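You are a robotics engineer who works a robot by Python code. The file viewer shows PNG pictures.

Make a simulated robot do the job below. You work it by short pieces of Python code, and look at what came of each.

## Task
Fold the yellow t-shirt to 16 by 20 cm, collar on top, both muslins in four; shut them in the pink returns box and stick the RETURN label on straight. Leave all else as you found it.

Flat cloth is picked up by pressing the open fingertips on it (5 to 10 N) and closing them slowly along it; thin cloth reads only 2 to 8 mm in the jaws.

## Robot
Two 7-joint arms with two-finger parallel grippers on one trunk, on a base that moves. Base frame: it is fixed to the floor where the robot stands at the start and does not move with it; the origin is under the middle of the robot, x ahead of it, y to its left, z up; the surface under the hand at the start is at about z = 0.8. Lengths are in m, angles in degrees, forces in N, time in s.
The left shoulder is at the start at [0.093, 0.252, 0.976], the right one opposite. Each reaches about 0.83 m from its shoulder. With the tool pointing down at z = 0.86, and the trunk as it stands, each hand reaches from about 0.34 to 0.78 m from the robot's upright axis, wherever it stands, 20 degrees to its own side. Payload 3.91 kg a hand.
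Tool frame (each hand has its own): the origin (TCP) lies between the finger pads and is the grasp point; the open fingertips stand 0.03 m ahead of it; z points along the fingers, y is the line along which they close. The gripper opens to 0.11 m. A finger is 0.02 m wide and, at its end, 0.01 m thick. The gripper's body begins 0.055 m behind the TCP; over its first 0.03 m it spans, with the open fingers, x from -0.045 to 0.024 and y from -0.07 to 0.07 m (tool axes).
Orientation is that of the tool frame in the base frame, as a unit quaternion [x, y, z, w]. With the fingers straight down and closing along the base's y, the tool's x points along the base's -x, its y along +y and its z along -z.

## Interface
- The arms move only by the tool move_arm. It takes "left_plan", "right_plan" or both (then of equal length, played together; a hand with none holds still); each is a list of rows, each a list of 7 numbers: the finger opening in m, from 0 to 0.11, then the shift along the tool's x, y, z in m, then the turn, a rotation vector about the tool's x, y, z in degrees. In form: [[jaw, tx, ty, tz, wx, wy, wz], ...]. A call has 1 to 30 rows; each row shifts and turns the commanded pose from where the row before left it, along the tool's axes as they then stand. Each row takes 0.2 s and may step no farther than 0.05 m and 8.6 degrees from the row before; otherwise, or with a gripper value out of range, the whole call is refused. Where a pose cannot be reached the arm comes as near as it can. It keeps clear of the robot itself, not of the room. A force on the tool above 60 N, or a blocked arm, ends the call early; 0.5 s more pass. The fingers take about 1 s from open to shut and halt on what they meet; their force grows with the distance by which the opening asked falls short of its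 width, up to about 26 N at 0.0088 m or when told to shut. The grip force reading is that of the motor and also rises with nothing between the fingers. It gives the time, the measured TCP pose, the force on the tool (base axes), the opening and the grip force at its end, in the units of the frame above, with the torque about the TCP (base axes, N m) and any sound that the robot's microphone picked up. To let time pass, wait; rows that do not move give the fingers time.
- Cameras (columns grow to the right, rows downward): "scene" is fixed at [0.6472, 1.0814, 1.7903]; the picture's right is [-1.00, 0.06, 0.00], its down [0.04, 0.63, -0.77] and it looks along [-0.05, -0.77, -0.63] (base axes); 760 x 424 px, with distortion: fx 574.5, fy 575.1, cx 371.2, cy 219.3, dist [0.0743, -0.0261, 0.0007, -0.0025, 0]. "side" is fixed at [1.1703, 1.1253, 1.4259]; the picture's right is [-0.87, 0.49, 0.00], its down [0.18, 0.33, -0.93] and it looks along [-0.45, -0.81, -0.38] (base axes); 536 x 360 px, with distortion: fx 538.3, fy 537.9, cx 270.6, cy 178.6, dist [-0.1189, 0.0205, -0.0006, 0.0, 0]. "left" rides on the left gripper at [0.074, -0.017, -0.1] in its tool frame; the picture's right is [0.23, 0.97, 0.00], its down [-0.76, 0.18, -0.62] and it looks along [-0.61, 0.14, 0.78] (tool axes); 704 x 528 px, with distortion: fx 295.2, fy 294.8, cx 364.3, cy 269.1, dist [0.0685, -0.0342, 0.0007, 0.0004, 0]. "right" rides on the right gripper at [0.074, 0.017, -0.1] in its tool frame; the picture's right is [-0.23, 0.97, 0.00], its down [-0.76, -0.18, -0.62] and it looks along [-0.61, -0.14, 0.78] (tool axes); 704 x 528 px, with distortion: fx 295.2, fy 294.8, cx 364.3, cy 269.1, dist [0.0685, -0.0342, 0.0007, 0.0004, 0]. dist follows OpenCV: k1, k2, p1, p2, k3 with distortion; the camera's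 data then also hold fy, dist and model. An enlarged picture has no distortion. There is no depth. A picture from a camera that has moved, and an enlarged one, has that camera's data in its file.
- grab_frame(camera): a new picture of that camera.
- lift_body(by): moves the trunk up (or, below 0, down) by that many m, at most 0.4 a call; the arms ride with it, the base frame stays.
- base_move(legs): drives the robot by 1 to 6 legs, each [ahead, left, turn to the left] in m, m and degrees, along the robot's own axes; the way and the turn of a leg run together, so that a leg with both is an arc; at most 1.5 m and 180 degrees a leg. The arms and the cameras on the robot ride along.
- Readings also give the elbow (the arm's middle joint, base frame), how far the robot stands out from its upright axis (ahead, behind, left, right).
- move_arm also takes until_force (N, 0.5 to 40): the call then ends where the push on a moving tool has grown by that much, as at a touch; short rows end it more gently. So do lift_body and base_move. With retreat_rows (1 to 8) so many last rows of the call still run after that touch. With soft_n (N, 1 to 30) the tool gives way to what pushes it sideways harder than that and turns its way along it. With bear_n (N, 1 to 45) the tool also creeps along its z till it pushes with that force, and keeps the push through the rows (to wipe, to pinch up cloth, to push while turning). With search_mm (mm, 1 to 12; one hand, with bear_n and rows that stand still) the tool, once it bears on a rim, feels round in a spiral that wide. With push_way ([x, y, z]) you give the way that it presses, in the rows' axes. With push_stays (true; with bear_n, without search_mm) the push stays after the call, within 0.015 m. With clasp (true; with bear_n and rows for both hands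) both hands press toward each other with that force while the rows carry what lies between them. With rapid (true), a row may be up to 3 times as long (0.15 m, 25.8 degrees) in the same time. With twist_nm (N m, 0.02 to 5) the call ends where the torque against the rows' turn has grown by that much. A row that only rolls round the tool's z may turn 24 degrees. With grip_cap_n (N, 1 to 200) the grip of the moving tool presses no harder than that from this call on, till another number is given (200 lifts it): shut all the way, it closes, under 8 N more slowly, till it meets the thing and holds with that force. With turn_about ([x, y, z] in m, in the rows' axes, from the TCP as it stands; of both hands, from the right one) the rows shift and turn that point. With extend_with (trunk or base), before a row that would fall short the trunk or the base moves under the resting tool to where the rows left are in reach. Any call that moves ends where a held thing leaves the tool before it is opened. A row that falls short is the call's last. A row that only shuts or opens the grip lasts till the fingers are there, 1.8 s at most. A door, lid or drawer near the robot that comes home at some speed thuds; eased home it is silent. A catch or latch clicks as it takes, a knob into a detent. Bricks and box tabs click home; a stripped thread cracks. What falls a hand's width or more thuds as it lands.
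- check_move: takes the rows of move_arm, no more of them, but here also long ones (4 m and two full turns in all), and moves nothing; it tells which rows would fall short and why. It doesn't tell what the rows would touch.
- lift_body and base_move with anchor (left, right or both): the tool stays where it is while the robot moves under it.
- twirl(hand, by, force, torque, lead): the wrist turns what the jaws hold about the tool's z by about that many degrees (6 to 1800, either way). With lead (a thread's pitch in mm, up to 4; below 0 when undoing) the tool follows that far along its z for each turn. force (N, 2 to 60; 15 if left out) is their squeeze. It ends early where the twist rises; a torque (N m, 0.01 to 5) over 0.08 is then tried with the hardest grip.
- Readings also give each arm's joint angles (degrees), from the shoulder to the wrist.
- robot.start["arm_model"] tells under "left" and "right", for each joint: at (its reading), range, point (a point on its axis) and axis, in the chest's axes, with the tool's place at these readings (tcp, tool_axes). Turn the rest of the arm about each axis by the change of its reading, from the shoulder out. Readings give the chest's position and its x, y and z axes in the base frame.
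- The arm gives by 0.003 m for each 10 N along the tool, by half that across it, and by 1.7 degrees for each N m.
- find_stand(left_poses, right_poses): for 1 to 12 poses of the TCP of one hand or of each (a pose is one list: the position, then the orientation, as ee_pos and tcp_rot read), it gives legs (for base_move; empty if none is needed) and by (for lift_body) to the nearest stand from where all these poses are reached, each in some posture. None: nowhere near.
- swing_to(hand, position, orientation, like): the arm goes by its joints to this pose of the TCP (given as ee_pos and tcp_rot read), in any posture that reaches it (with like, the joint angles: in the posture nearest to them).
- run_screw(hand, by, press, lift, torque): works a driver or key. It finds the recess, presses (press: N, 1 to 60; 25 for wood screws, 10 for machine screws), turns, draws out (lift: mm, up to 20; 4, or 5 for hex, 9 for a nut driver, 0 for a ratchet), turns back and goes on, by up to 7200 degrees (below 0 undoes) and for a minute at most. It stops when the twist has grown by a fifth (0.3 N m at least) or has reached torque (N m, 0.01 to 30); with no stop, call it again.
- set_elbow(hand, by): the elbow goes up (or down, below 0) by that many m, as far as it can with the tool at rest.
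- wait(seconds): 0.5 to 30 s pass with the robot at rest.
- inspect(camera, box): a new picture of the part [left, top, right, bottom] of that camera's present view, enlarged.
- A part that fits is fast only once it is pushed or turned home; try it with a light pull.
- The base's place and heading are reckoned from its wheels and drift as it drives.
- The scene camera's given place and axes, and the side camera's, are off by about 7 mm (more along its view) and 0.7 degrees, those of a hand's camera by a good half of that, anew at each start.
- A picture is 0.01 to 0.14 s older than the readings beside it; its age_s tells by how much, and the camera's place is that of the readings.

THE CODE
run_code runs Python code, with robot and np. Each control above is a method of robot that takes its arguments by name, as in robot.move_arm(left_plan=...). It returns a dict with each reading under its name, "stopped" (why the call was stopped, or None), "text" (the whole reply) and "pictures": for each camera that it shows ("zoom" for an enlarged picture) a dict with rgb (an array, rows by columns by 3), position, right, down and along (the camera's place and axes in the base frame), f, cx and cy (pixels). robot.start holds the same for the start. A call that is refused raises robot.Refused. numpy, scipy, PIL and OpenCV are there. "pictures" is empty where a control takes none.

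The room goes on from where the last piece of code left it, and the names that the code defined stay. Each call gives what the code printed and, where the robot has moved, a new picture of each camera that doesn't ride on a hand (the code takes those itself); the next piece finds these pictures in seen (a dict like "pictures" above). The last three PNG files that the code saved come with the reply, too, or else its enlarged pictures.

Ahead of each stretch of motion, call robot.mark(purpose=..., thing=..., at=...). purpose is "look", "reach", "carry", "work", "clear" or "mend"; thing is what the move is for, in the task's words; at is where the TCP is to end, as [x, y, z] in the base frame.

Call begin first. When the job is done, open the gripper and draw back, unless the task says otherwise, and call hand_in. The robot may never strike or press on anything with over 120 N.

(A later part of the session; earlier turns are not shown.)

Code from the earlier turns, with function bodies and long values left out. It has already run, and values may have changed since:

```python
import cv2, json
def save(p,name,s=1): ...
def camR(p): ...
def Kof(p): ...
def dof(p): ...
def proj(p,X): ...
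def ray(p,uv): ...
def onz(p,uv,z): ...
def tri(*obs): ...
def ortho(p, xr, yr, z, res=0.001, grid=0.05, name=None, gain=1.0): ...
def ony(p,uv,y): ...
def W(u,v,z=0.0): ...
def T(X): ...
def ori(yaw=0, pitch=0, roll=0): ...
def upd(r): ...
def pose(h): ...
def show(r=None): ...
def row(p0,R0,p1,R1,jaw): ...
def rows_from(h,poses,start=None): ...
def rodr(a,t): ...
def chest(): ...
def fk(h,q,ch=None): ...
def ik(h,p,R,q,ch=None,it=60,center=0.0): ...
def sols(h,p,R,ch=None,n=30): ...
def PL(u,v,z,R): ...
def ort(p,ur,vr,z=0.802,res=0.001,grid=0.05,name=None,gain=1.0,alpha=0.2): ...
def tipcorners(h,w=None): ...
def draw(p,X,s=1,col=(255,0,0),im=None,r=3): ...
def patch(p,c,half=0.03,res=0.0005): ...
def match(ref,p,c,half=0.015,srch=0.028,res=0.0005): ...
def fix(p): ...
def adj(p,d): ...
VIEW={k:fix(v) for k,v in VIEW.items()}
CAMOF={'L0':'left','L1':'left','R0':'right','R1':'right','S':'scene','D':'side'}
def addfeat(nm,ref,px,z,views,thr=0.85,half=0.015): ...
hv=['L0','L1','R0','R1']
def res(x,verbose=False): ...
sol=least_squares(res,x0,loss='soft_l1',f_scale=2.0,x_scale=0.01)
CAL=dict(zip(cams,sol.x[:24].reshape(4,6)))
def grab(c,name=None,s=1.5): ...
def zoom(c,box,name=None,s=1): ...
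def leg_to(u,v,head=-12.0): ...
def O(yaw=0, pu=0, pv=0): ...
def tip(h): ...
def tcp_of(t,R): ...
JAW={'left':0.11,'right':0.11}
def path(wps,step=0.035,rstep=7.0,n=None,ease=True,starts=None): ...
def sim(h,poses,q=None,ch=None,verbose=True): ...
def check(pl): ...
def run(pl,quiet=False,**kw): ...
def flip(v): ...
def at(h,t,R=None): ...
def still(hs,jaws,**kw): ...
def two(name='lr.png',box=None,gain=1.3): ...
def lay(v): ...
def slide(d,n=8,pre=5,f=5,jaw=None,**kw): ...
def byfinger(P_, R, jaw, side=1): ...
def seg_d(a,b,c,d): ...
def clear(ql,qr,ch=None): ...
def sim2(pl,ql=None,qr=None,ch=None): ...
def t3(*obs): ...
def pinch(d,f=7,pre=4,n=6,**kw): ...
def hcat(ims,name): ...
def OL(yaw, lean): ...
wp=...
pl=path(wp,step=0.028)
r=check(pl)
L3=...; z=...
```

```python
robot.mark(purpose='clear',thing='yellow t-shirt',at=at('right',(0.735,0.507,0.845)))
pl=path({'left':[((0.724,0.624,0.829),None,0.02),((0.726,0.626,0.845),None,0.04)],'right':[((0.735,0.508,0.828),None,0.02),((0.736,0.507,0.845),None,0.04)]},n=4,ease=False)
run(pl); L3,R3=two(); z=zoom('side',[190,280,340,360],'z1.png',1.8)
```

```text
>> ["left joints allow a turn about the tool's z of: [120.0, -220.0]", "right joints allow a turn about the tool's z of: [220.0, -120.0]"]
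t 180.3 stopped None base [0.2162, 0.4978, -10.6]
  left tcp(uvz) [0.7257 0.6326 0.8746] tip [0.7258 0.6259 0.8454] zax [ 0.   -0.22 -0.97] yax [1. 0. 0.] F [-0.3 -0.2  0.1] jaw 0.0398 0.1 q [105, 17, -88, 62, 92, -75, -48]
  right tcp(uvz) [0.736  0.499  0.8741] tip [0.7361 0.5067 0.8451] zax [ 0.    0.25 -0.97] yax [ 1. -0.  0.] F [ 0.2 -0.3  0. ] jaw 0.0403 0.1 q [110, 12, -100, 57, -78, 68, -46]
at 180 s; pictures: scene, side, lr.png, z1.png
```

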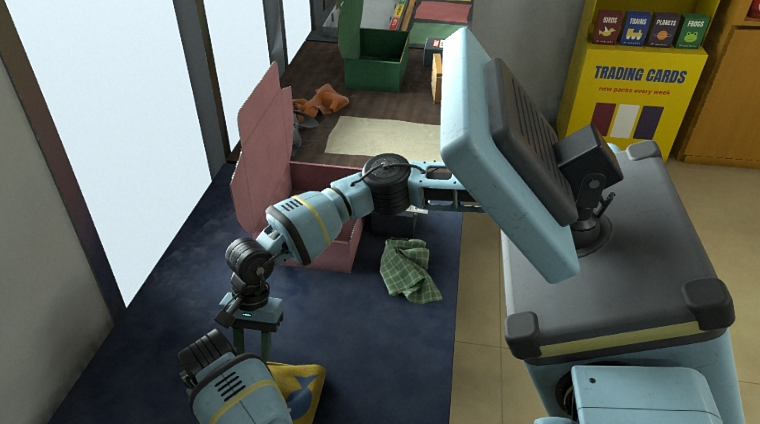

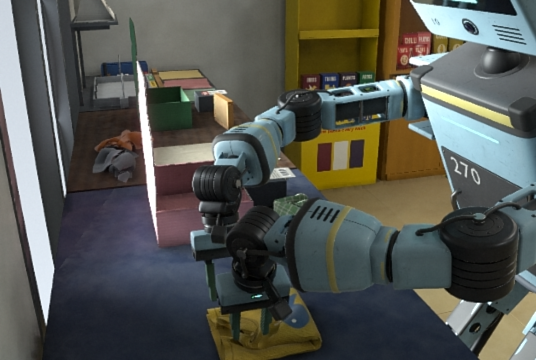

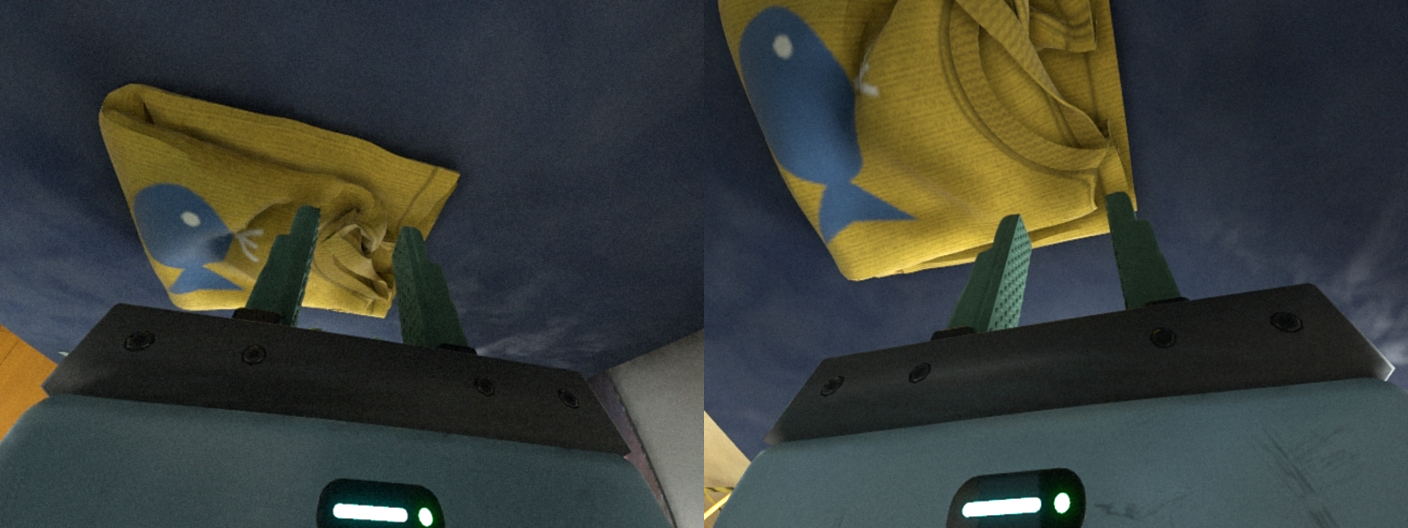

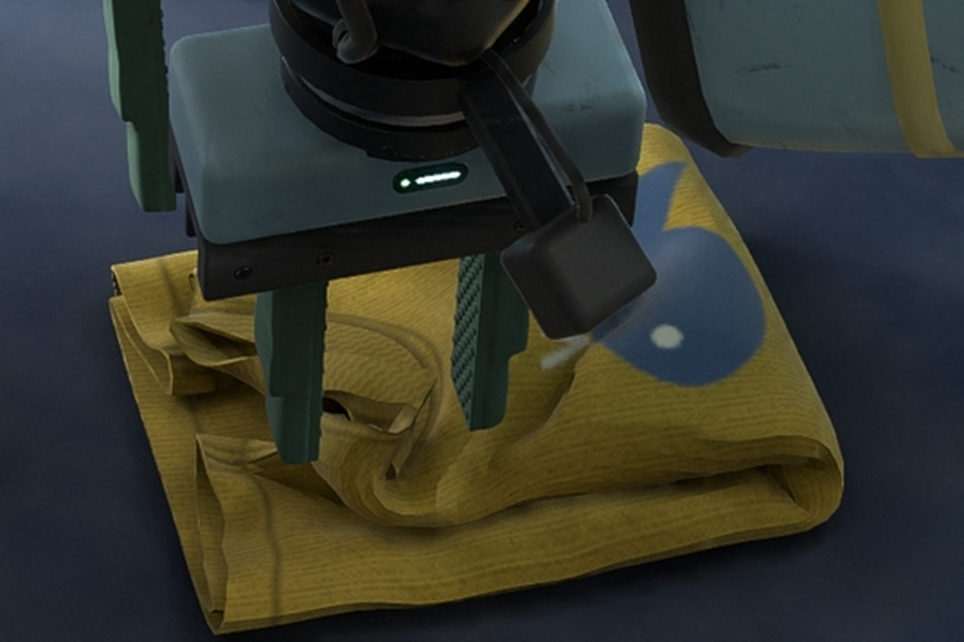

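```python
zs=z; zl=zoom('left',[280,160,440,290]); zr=zoom('right',[200,0,440,180])
hcat([np.clip(p['rgb']*1.4,0,255).astype(np.uint8) for p in(zl,zr)],'z2.png')
for z0 in (0.82,0.83,0.84): print(z0,T(onz(zs,(437/1.8,370/1.8),z0)).round(3),T(onz(zs,(395/1.8,478/1.8),z0)).round(3))
```

```text
0.82 [0.7   0.577 0.82 ] [0.723 0.618 0.82 ]
0.83 [0.703 0.589 0.83 ] [0.726 0.63  0.83 ]
0.84 [0.707 0.602 0.84 ] [0.73  0.642 0.84 ]
at 180 s; pictures: z2.png
```

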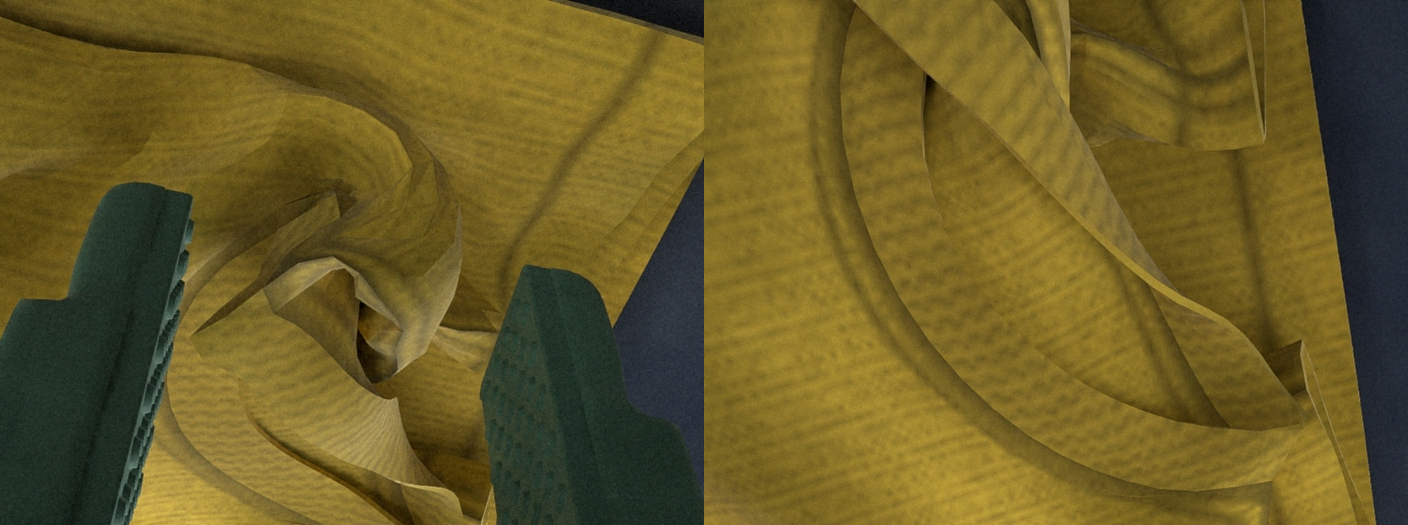

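```python
t3((zl,(190,335)),(zs,(437/1.8,370/1.8)))
t3((zl,(337,193)),(zs,(395/1.8,478/1.8)))
L3=grab('left');R3=grab('right')
t3((L3,(187,218)),(R3,(783-704,47)),(zs,(666/1.8,336/1.8)))
t3((L3,(262,233)),(R3,(858-704,85)))
```

```text
[0.7075 0.6092 0.8433] [0.0021, 0.0021]
[0.7236 0.6225 0.8224] [0.0011, 0.0011]
[0.6375 0.6035 0.8378] [0.0018, 0.0018, 0.0027]
[0.663  0.5865 0.8261] [0.0084, 0.0084]
at 180 s; pictures: none, as the robot has not moved
```

```python
R=O(-90,14,-10)
wl=[(byfinger(P_,R,0.07,-1),R,0.07) for P_ in[(0.683,0.607,0.85),(0.684,0.606,0.832),(0.715,0.61,0.828),(0.745,0.616,0.823),(0.765,0.62,0.826),(0.76,0.63,0.86)]]
wr=[((0.725,0.49,0.875),O(-80,0,15),0.04),((0.705,0.47,0.90),O(-62,0,14),0.04),((0.685,0.46,0.92),O(-45,0,12),0.04),((0.67,0.46,0.93),O(-28,0,11),0.04),((0.66,0.465,0.94),O(-14,0,10),0.04),((0.655,0.47,0.94),O(0,0,9),0.04)]
pl=path({'left':wl,'right':wr},step=0.016); sim2(pl); r=check(pl)
if 'every row' in r['text']:
    robot.mark(purpose='work',thing='yellow t-shirt',at=[float(x) for x in pl['left'][-1][0]])
    run(pl); L3,R3=two(); z=zoom('side',[190,280,340,360],'z1.png',1.8)
```

```text
left maxerr 0.0000 at 1 min margin 33 at 12 qmin [ 99.  10. -88.  50.  70. -75. -52.] qmax [105.  22. -76.  81.  88. -70. -31.] elbow zmin 1.07
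right maxerr 0.0000 at 9 min margin 34 at 15 qmin [ 110.   13.  -97.   58.  -85.   70. -117.] qmax [117.  27. -90.  88. -80.  81. -47.] elbow zmin 1.12
clear min 0.041 at 1 of 16
every row is in reach
>> ["left joints allow a turn about the tool's z of: [120.0, -220.0]", "right joints allow a turn about the tool's z of: [310.0, -50.0]"]
t 184.1 stopped None base [0.2162, 0.4978, -10.6]
  left tcp(uvz) [0.7872 0.6362 0.8968] tip [0.7943 0.6312 0.8681] zax [ 0.24 -0.17 -0.96] yax [0.97 0.02 0.24] F [ 0.3 -0.1  0.4] jaw 0.0694 0.1 q [108, 14, -90, 56, 83, -68, -49]
  right tcp(uvz) [0.6559 0.4648 0.9704] tip [0.6558 0.4696 0.9408] zax [-0.    0.16 -0.99] yax [0.   0.99 0.16] F [ 0.2 -0.2  0.1] jaw 0.0403 0.0 q [121, 25, -97, 88, -80, 78, -117]
at 184 s; pictures: scene, side, lr.png, z1.png
```

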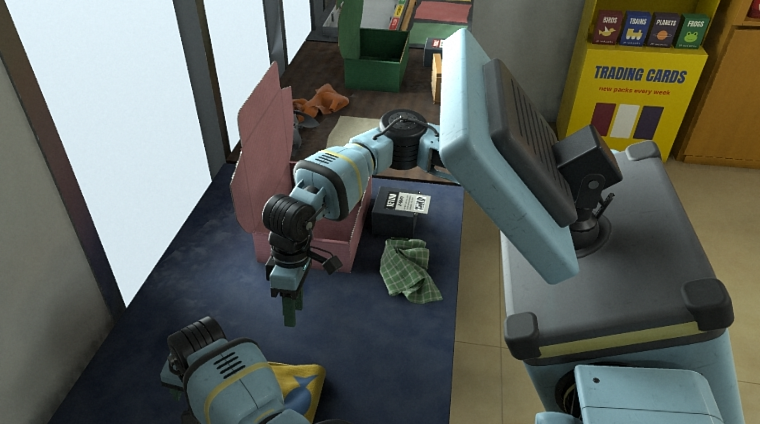

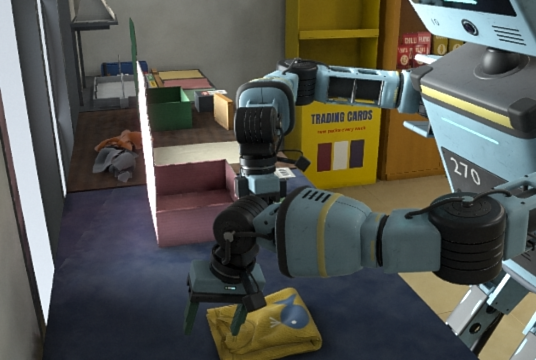

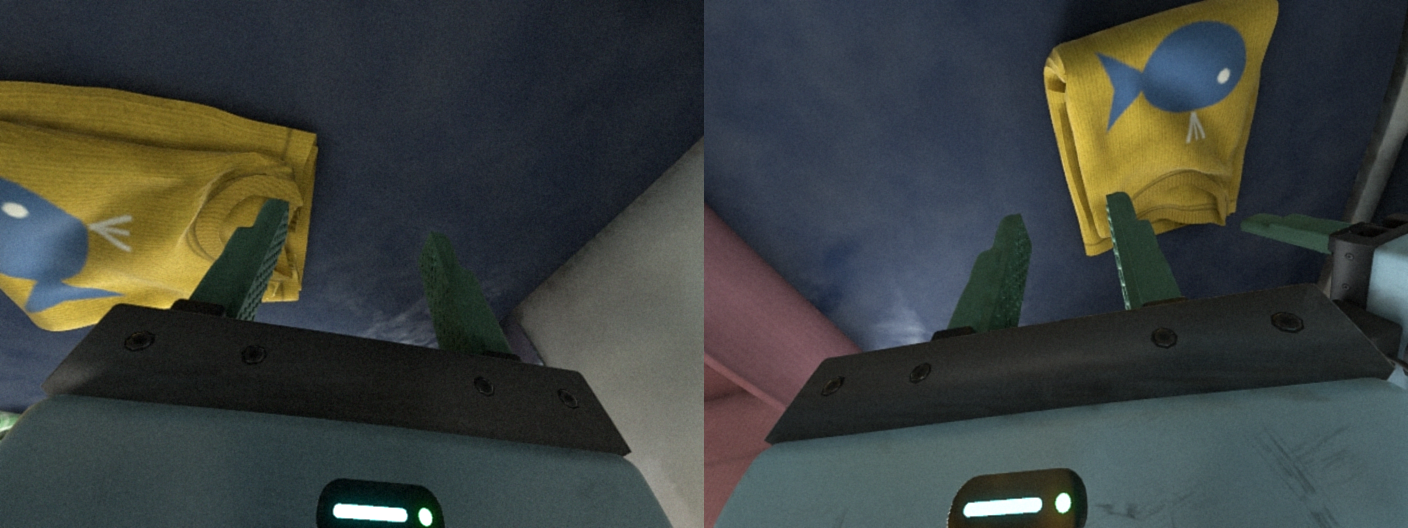

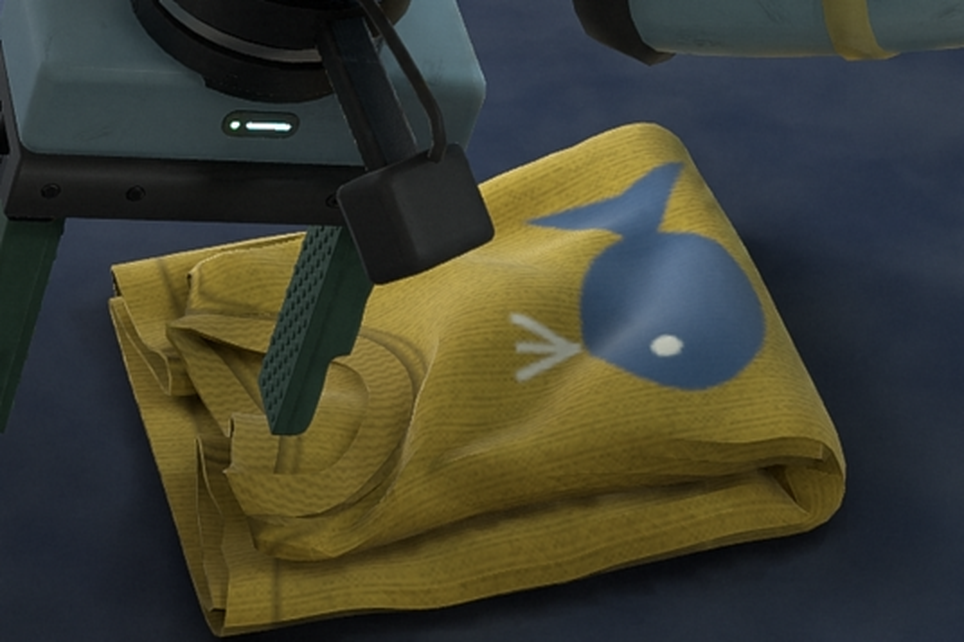

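```python
pl=path({'left':[((0.75,0.65,0.91),O(-55,8,-10),0.05),((0.665,0.665,0.94),O(0,0,-9),0.035)]}); r=check(pl)
robot.mark(purpose='reach',thing='yellow t-shirt',at=[float(x) for x in pl['left'][-1][0]])
run(pl); L3,R3=two(); z=zoom('side',[190,280,340,360]); S_=zoom('scene',[200,345,340,424])
hcat([ort(p,(0.55,0.81),(0.45,0.69),0.81,0.0006,0.02,gain=1.3) for p in (L3,R3,z,S_)],'o1.png')
```

```text
every row is in reach
>> ["left joints allow a turn about the tool's z of: [220.0, -120.0]"]
t 187.6 stopped None base [0.2162, 0.4979, -10.6]
  left tcp(uvz) [0.6647 0.6694 0.9688] tip [0.6647 0.6646 0.9392] zax [-0.   -0.16 -0.99] yax [-0.    0.99 -0.16] F [-0.1 -0.2  0.3] jaw 0.0364 0.0 q [113, 30, -86, 86, 93, -86, 55]
  right tcp(uvz) [0.6558 0.465  0.9704] tip [0.6558 0.4698 0.9408] zax [-0.    0.16 -0.99] yax [0.   0.99 0.16] F [ 0.  -0.1 -0.2] jaw 0.0403 0.1 q [121, 25, -97, 88, -80, 78, -117]
at 188 s; pictures: scene, side, lr.png, o1.png
```

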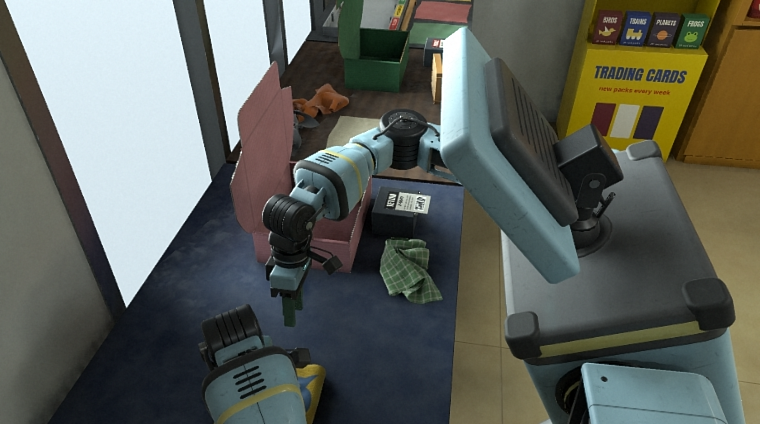

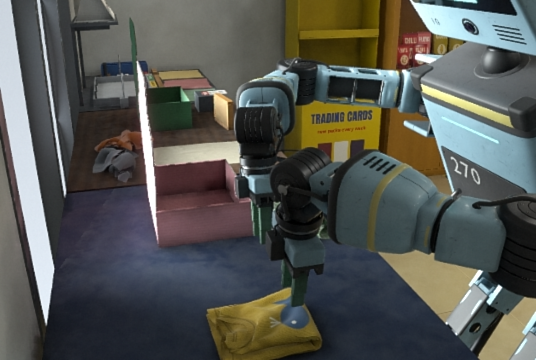

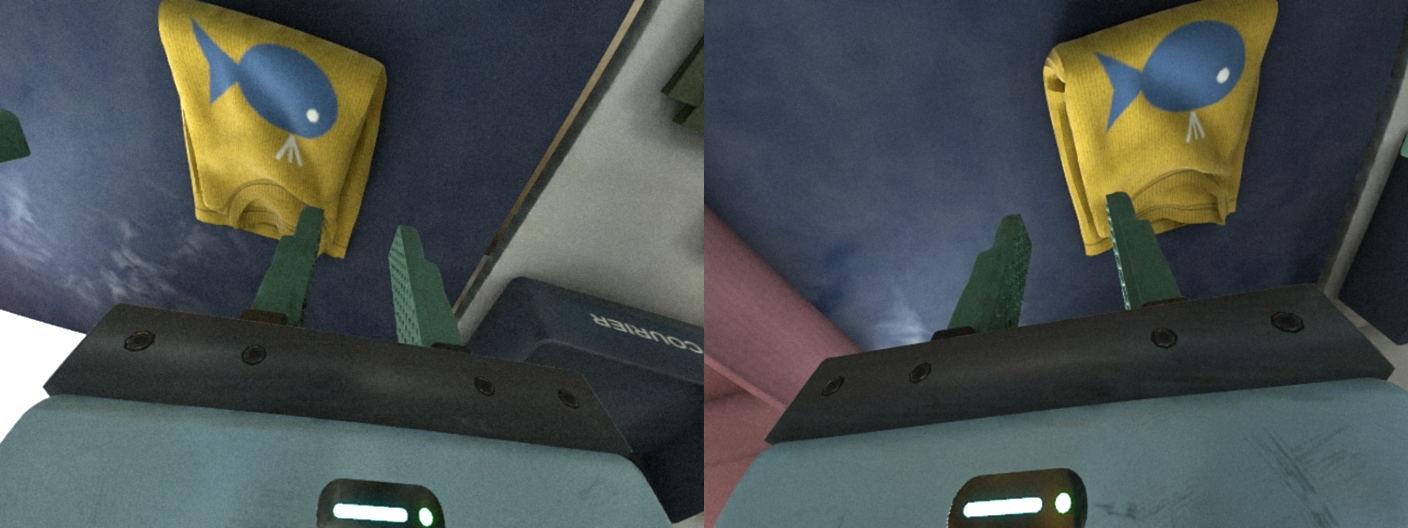

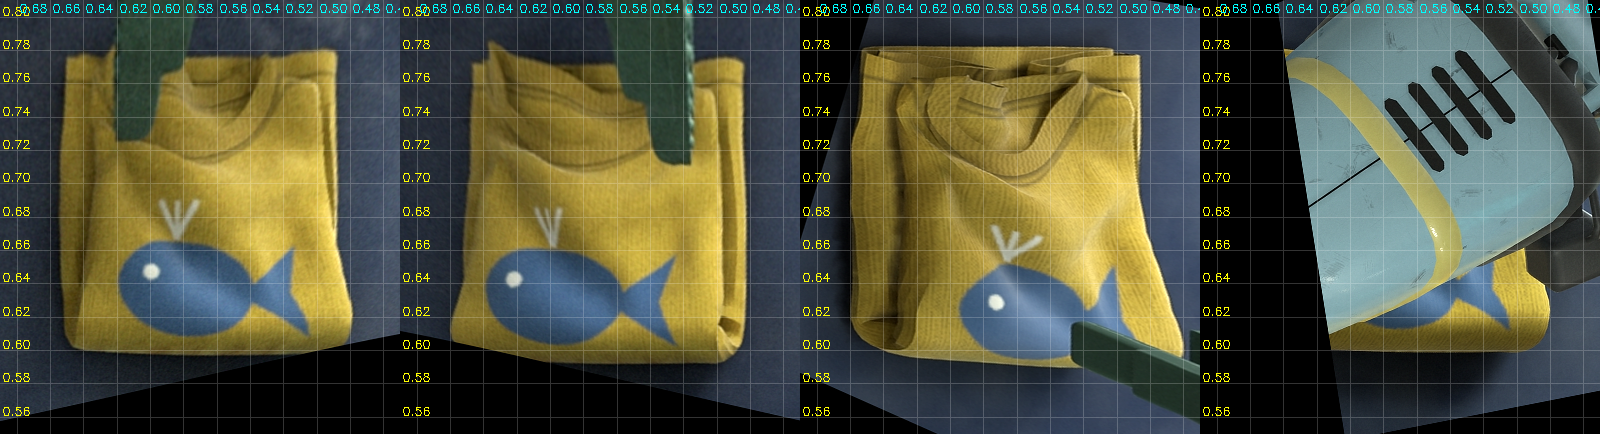

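```python
RLp=O(-60,10,-14); RRp=O(0,22,0)
wp={'left':[((0.745,0.61,0.90),O(-30,8,-12),0.01),((0.776,0.568,0.85),RLp,0.0),((0.777,0.566,0.812),RLp,0.0)],
    'right':[((0.625,0.515,0.91),O(0,14,5),0.06),((0.627,0.56,0.875),RRp,0.075),((0.63,0.565,0.85),RRp,0.075)]}
pl=path(wp,step=0.03); A,B=sim2(pl); r=check(pl)
if 'every row' in r['text']:
    robot.mark(purpose='work',thing='yellow t-shirt',at=[float(x) for x in pl['left'][-1][0]])
    run(pl,quiet=True)
    def press(h,f=5,n=4,way=(0,0,-1),**kw):
        R=pose(h)[1]; r=upd(robot.move_arm(**{h+'_plan':[[JAW[h],0,0,0,0,0,0]]*n},bear_n=f,push_way=[float(x) for x in R.inv().apply(W(*way))],**kw)); show(); return r
    r=press('left',4)
    L3,R3=two(); z=zoom('side',[190,280,340,360],'z1.png',1.8)
```

```text
left maxerr 0.0000 at 8 min margin 27 at 11 qmin [ 98.   4. -86.  46.  76. -85. -22.] qmax [113.  28. -80.  84.  92. -68.  51.] elbow zmin 1.06
right maxerr 0.0000 at 7 min margin 31 at 11 qmin [ 114.    8. -105.   90. -116.   75. -115.] qmax [120.  25. -95. 101. -83.  78. -86.] elbow zmin 1.14
clear min 0.025 at 11 of 12
every row is in reach
>> ["left joints allow a turn about the tool's z of: [150.0, -190.0]", "right joints allow a turn about the tool's z of: [100.0, -90.0]"]
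t 191.7 stopped None base [0.2162, 0.4978, -10.6]
  left tcp(uvz) [0.7723 0.5736 0.8356] tip [0.7776 0.5664 0.807 ] zax [ 0.18 -0.24 -0.95] yax [0.87 0.5  0.03] F [ 0.1 -0.2  0.4] jaw 0.0 18.0 q [101, 5, -88, 45, 84, -64, -22]
  right tcp(uvz) [0.6179 0.5652 0.8774] tip [0.6291 0.5653 0.8496] zax [ 0.37  0.   -0.93] yax [-0.01  1.   -0.  ] F [-0.1 -0.2  0.3] jaw 0.0749 0.1 q [117, 7, -109, 95, -113, 72, -84]
at 192 s; pictures: scene, side, lr.png, z1.png
```

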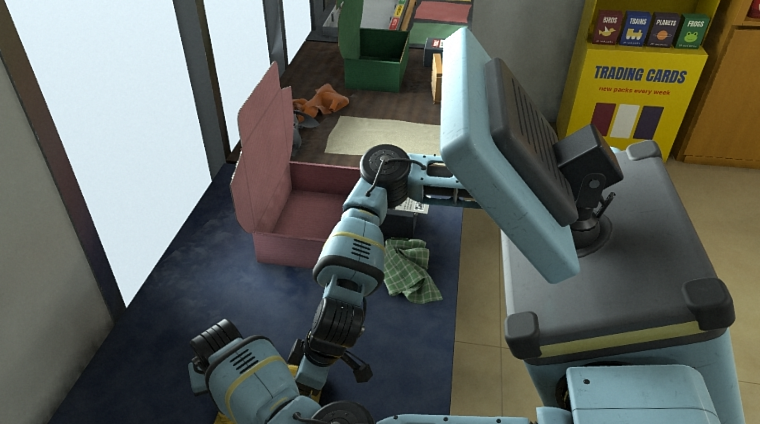

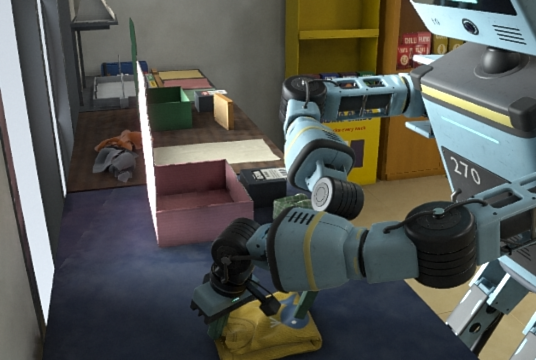

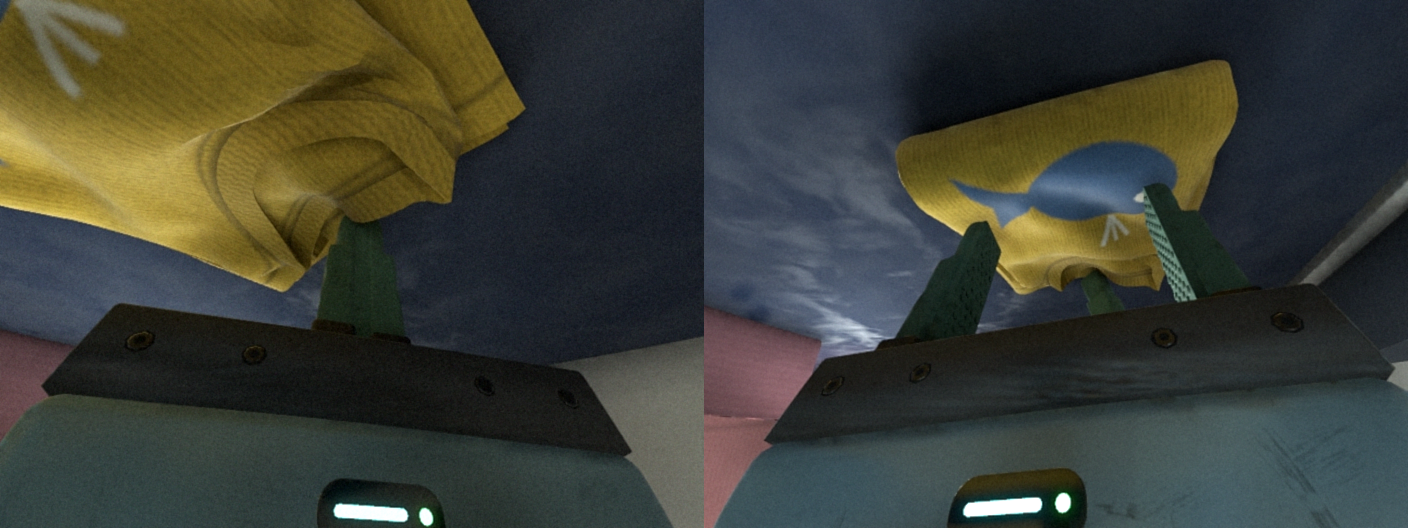

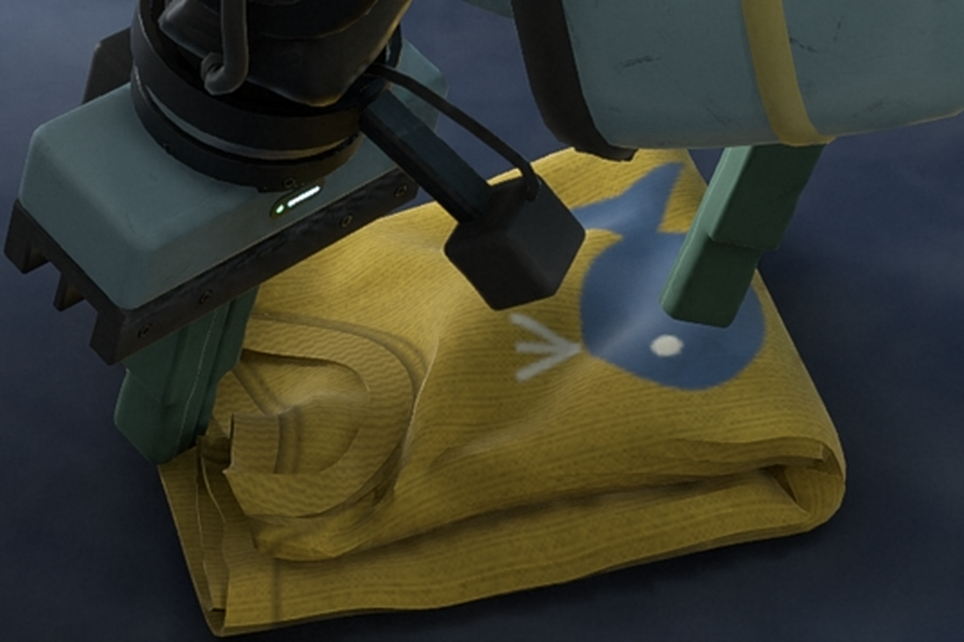

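```python
r=press('left',4,n=5)
robot.mark(purpose='work',thing='yellow t-shirt',at=at('right',(0.606,0.565,0.81)))
pl=path({'right':[((0.632,0.565,0.831),None,None),((0.618,0.565,0.824),None,None),((0.607,0.565,0.817),None,None)]},step=0.01); check(pl); run(pl,quiet=True)
r=press('right',8,n=8)
z=zoom('side',[190,280,340,360],'z1.png',1.8)
```

```text
t 193.0 stopped None base [0.2162, 0.4979, -10.6]
  left tcp(uvz) [0.7724 0.5735 0.8312] tip [0.7777 0.5663 0.8026] zax [ 0.18 -0.24 -0.95] yax [0.87 0.5  0.03] F [-0.1  0.2  4.6] jaw 0.0 18.0 q [101, 4, -88, 45, 84, -64, -22]
  right tcp(uvz) [0.6177 0.5653 0.8775] tip [0.6289 0.5653 0.8497] zax [ 0.37  0.   -0.93] yax [-0.01  1.   -0.  ] F [-0.1 -0.2  0.4] jaw 0.0749 0.1 q [117, 7, -109, 95, -113, 72, -84]
every row is in reach
>> ["right joints allow a turn about the tool's z of: [290.0, -100.0]"]
t 196.8 stopped None base [0.2162, 0.4978, -10.6]
  left tcp(uvz) [0.7723 0.5736 0.8312] tip [0.7776 0.5664 0.8026] zax [ 0.18 -0.24 -0.95] yax [0.87 0.5  0.03] F [0.5 0.  4.2] jaw 0.0 17.9 q [101, 4, -88, 45, 84, -64, -22]
  right tcp(uvz) [0.5965 0.5649 0.8393] tip [0.6079 0.565  0.8115] zax [ 0.38  0.   -0.93] yax [-0.01  1.    0.  ] F [0.2 0.  7. ] jaw 0.0749 0.1 q [113, 7, -112, 97, -118, 71, -79]
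at 197 s; pictures: scene, side, z1.png
```

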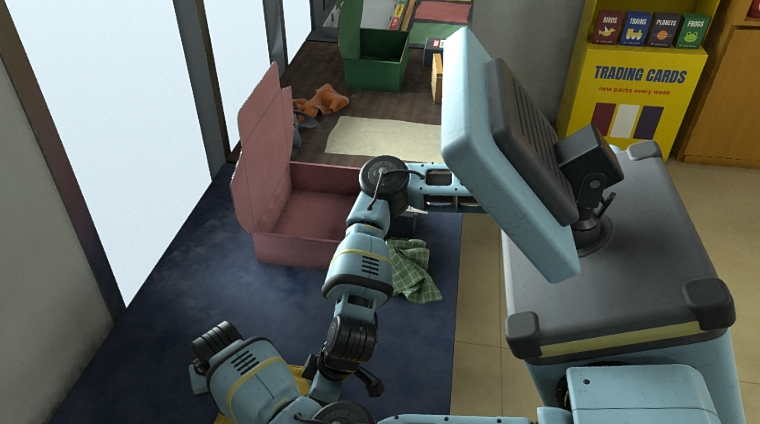

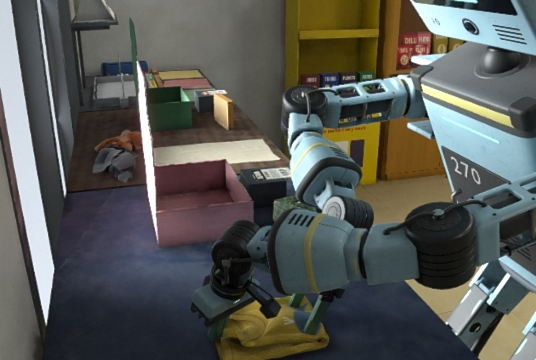

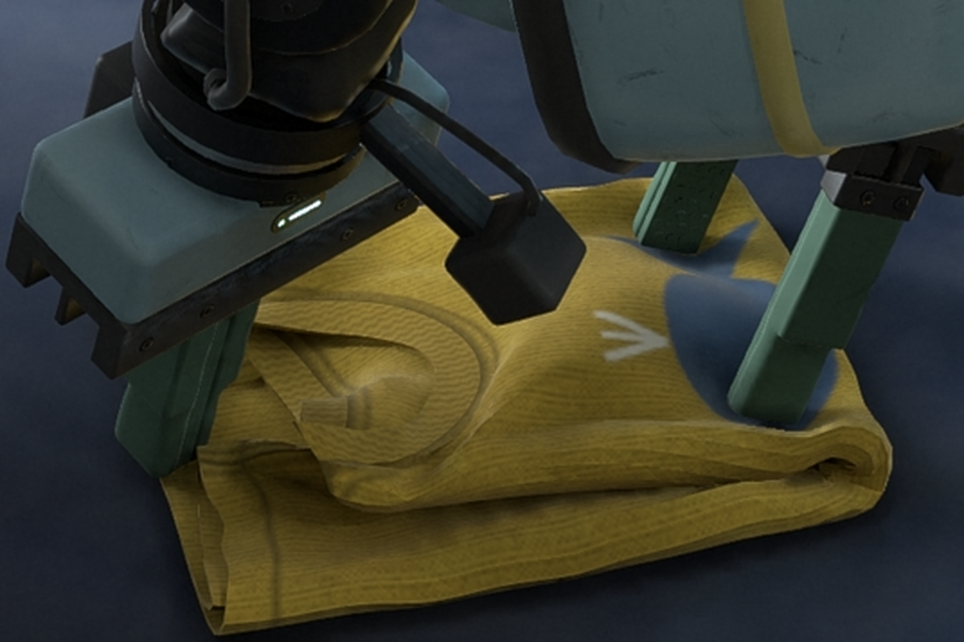

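```python
wp={'left':[((0.776,0.57,0.845),None,0.0),((0.73,0.64,0.905),O(-28,6,-12),0.025),((0.675,0.66,0.93),O(0,0,-9),0.035)],
    'right':[((0.607,0.563,0.855),O(0,20,0),0.07),((0.635,0.51,0.905),O(0,10,6),0.05),((0.668,0.478,0.93),O(0,0,9),0.035)]}
pl=path(wp); A,B=sim2(pl); r=check(pl)
if 'every row' in r['text']:
    robot.mark(purpose='reach',thing='yellow t-shirt',at=[float(x) for x in pl['left'][-1][0]])
    run(pl); L3,R3=two(); z=zoom('side',[190,280,340,360],'z1.png',1.8)
    hcat([ort(p,(0.55,0.81),(0.45,0.69),0.808,0.0005,0.02,gain=1.3) for p in (L3,R3,z)],'o1.png')
```

```text
left maxerr 0.0000 at 9 min margin 28 at 0 qmin [101.   5. -85.  47.  80. -86. -21.] qmax [111.  28. -79.  83.  91. -66.  53.] elbow zmin 1.07
right maxerr 0.0000 at 4 min margin 31 at 0 qmin [ 114.    8. -109.   83. -117.   74. -119.] qmax [117.  23. -92.  99. -85.  81. -81.] elbow zmin 1.13
clear min 0.039 at 5 of 12
every row is in reach
>> ["left joints allow a turn about the tool's z of: [220.0, -120.0]", "right joints allow a turn about the tool's z of: [310.0, -50.0]"]
t 199.8 stopped None base [0.2162, 0.4979, -10.6]
  left tcp(uvz) [0.6752 0.6644 0.958 ] tip [0.6751 0.6596 0.9284] zax [-0.   -0.16 -0.99] yax [-0.    0.99 -0.16] F [-0.4 -0.1  0.6] jaw 0.0354 0.0 q [111, 28, -85, 83, 92, -86, 53]
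  right tcp(uvz) [0.6678 0.4733 0.9561] tip [0.6678 0.4778 0.9264] zax [-0.    0.15 -0.99] yax [0.01 0.99 0.15] F [ 0.1 -0.2  0. ] jaw 0.0338 0.0 q [118, 23, -96, 83, -82, 78, -118]
at 200 s; pictures: scene, side, lr.png, z1.png, o1.png
```

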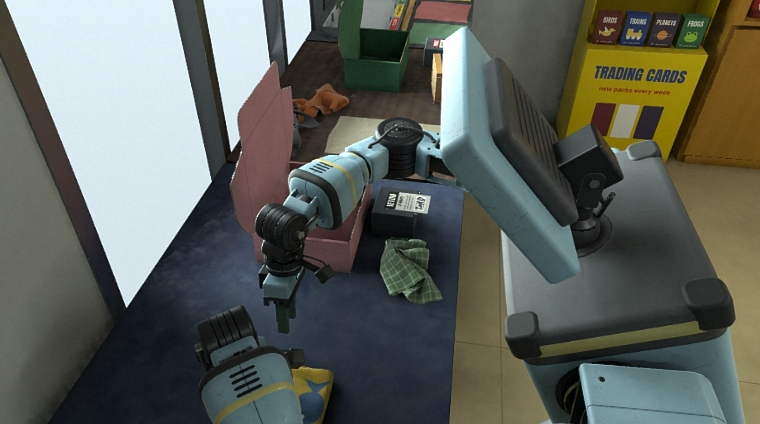

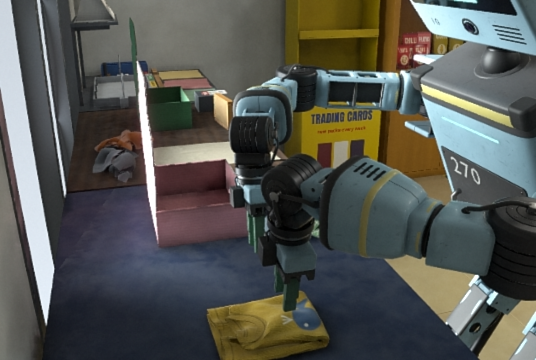

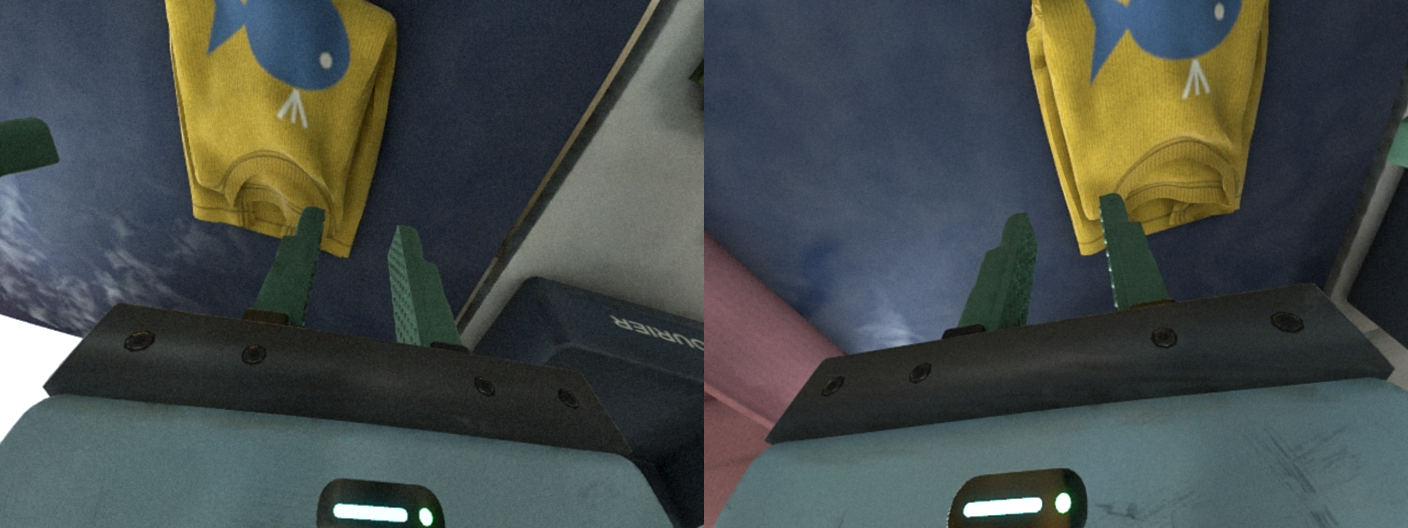

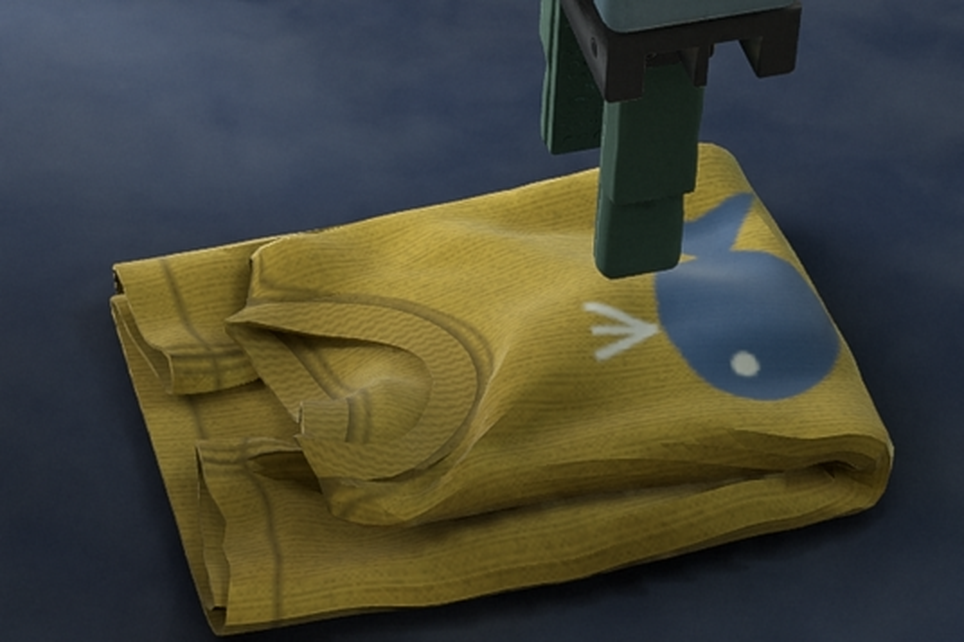

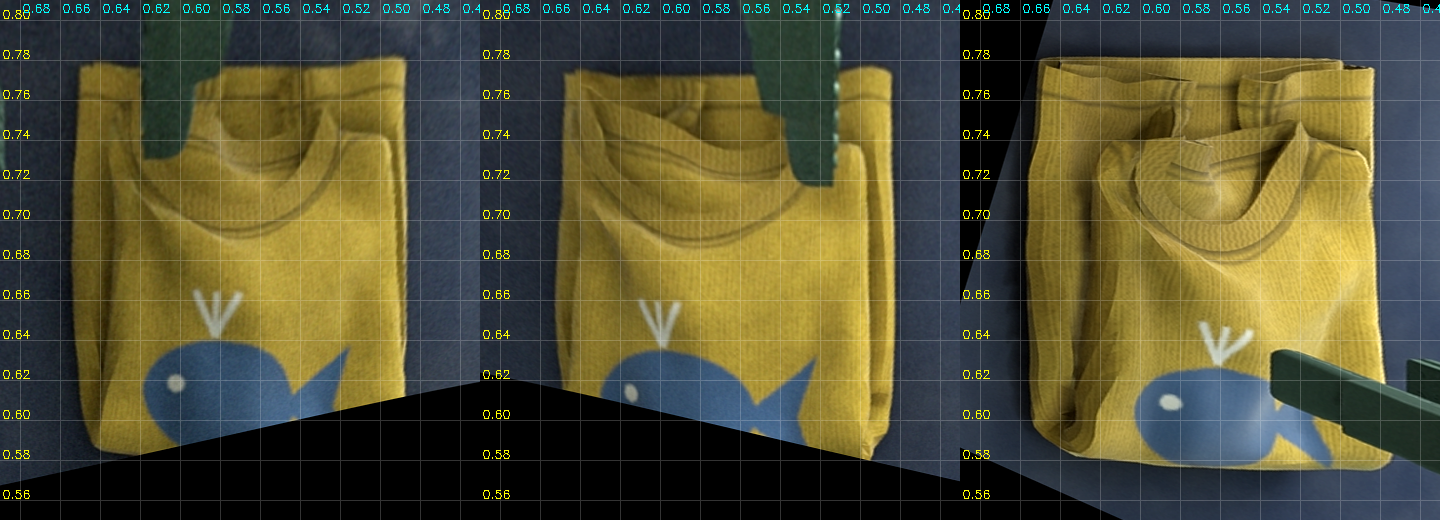

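```python
zb1=zoom('scene',[225,150,385,280],'z1.png',2)
zb2=zoom('side',[130,140,270,255],'z2.png',2)
zb3=zoom('side',[100,70,200,250],'z3.png',2)
```

```text
at 200 s; pictures: z1.png, z2.png, z3.png
```

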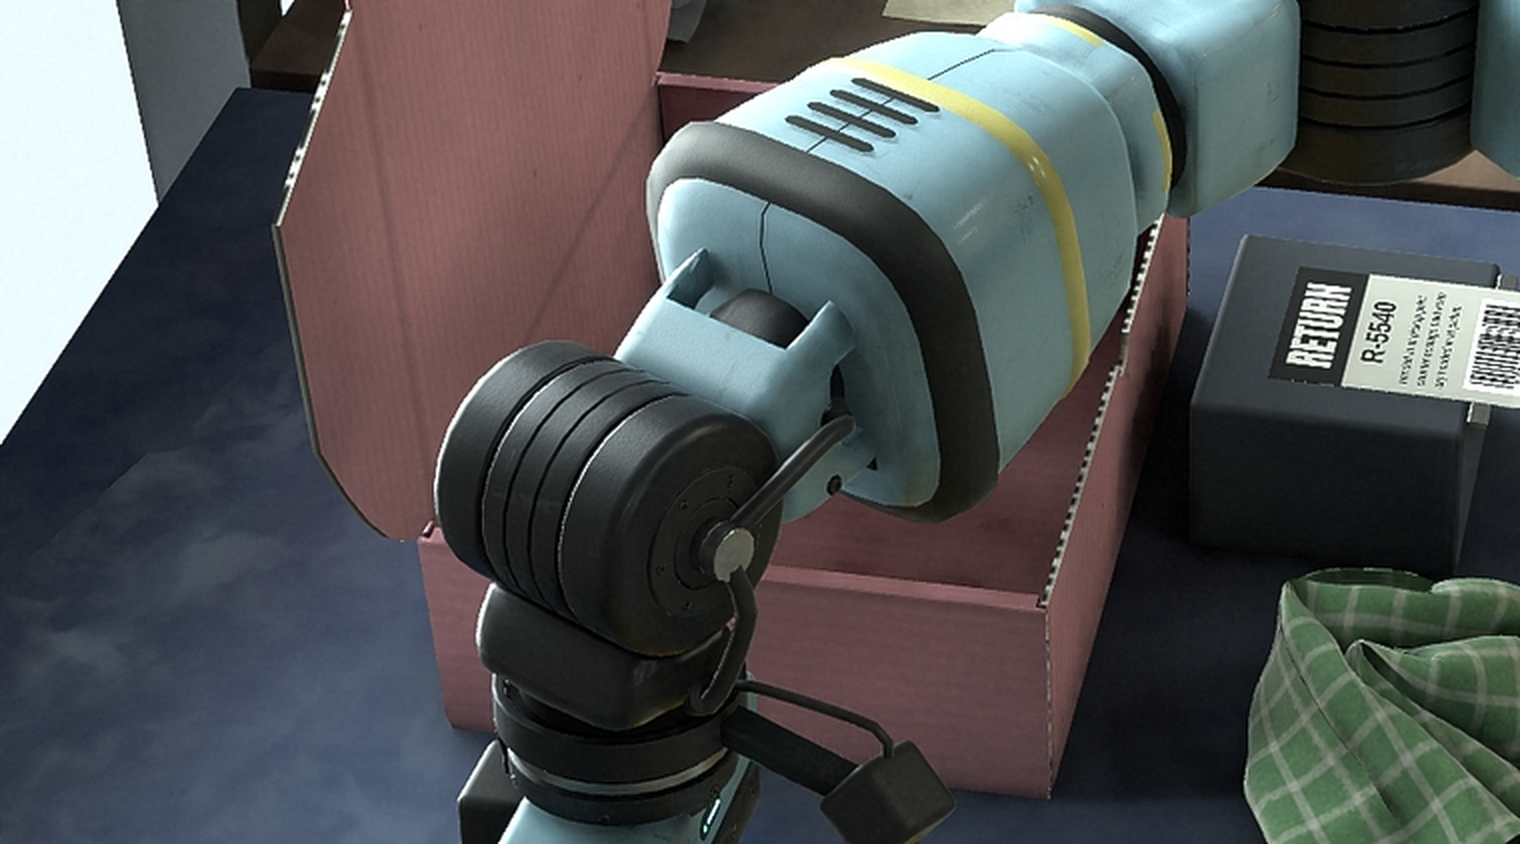

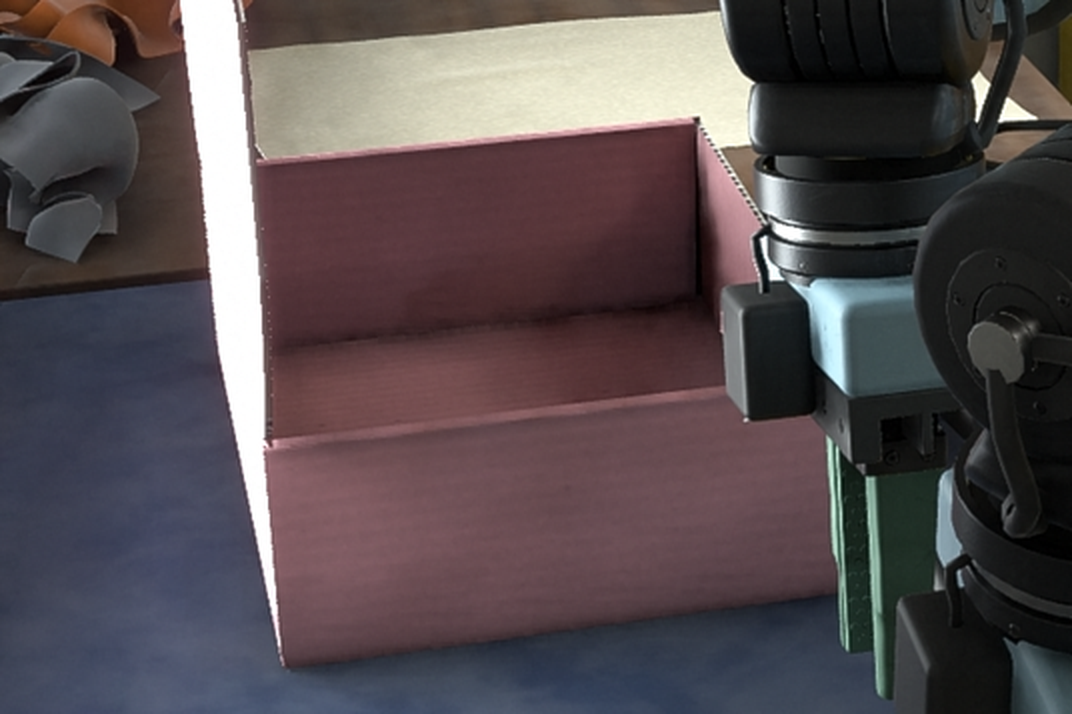

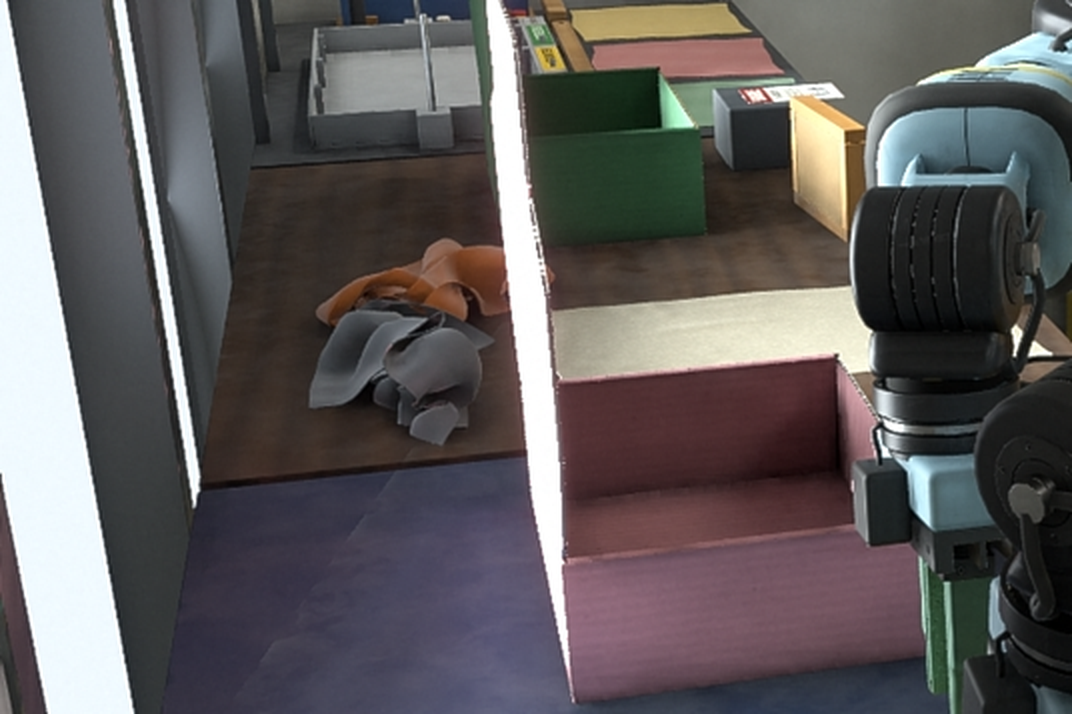

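```python
E_=dict(zip(hv,sol.x[24:48].reshape(4,6)))
VC={k:adj(v,CAL[CAMOF[k]]+E_.get(k,0)) for k,v in VIEW.items()}
def crop(p,box,s):
    im=cv2.resize(p['rgb'][box[1]:box[3],box[0]:box[2]],None,fx=s,fy=s,interpolation=cv2.INTER_CUBIC); return im
def unc(px,box,s): return ((px[0]+0.5)/s-0.5+box[0],(px[1]+0.5)/s-0.5+box[1])
bS=[220,55,390,280]; bR=[250,170,490,350]
hcat([crop(VC['S'],bS,4),crop(VC['R1'],bR,4)],'z1.png')
```

```text
at 200 s; pictures: z1.png
```

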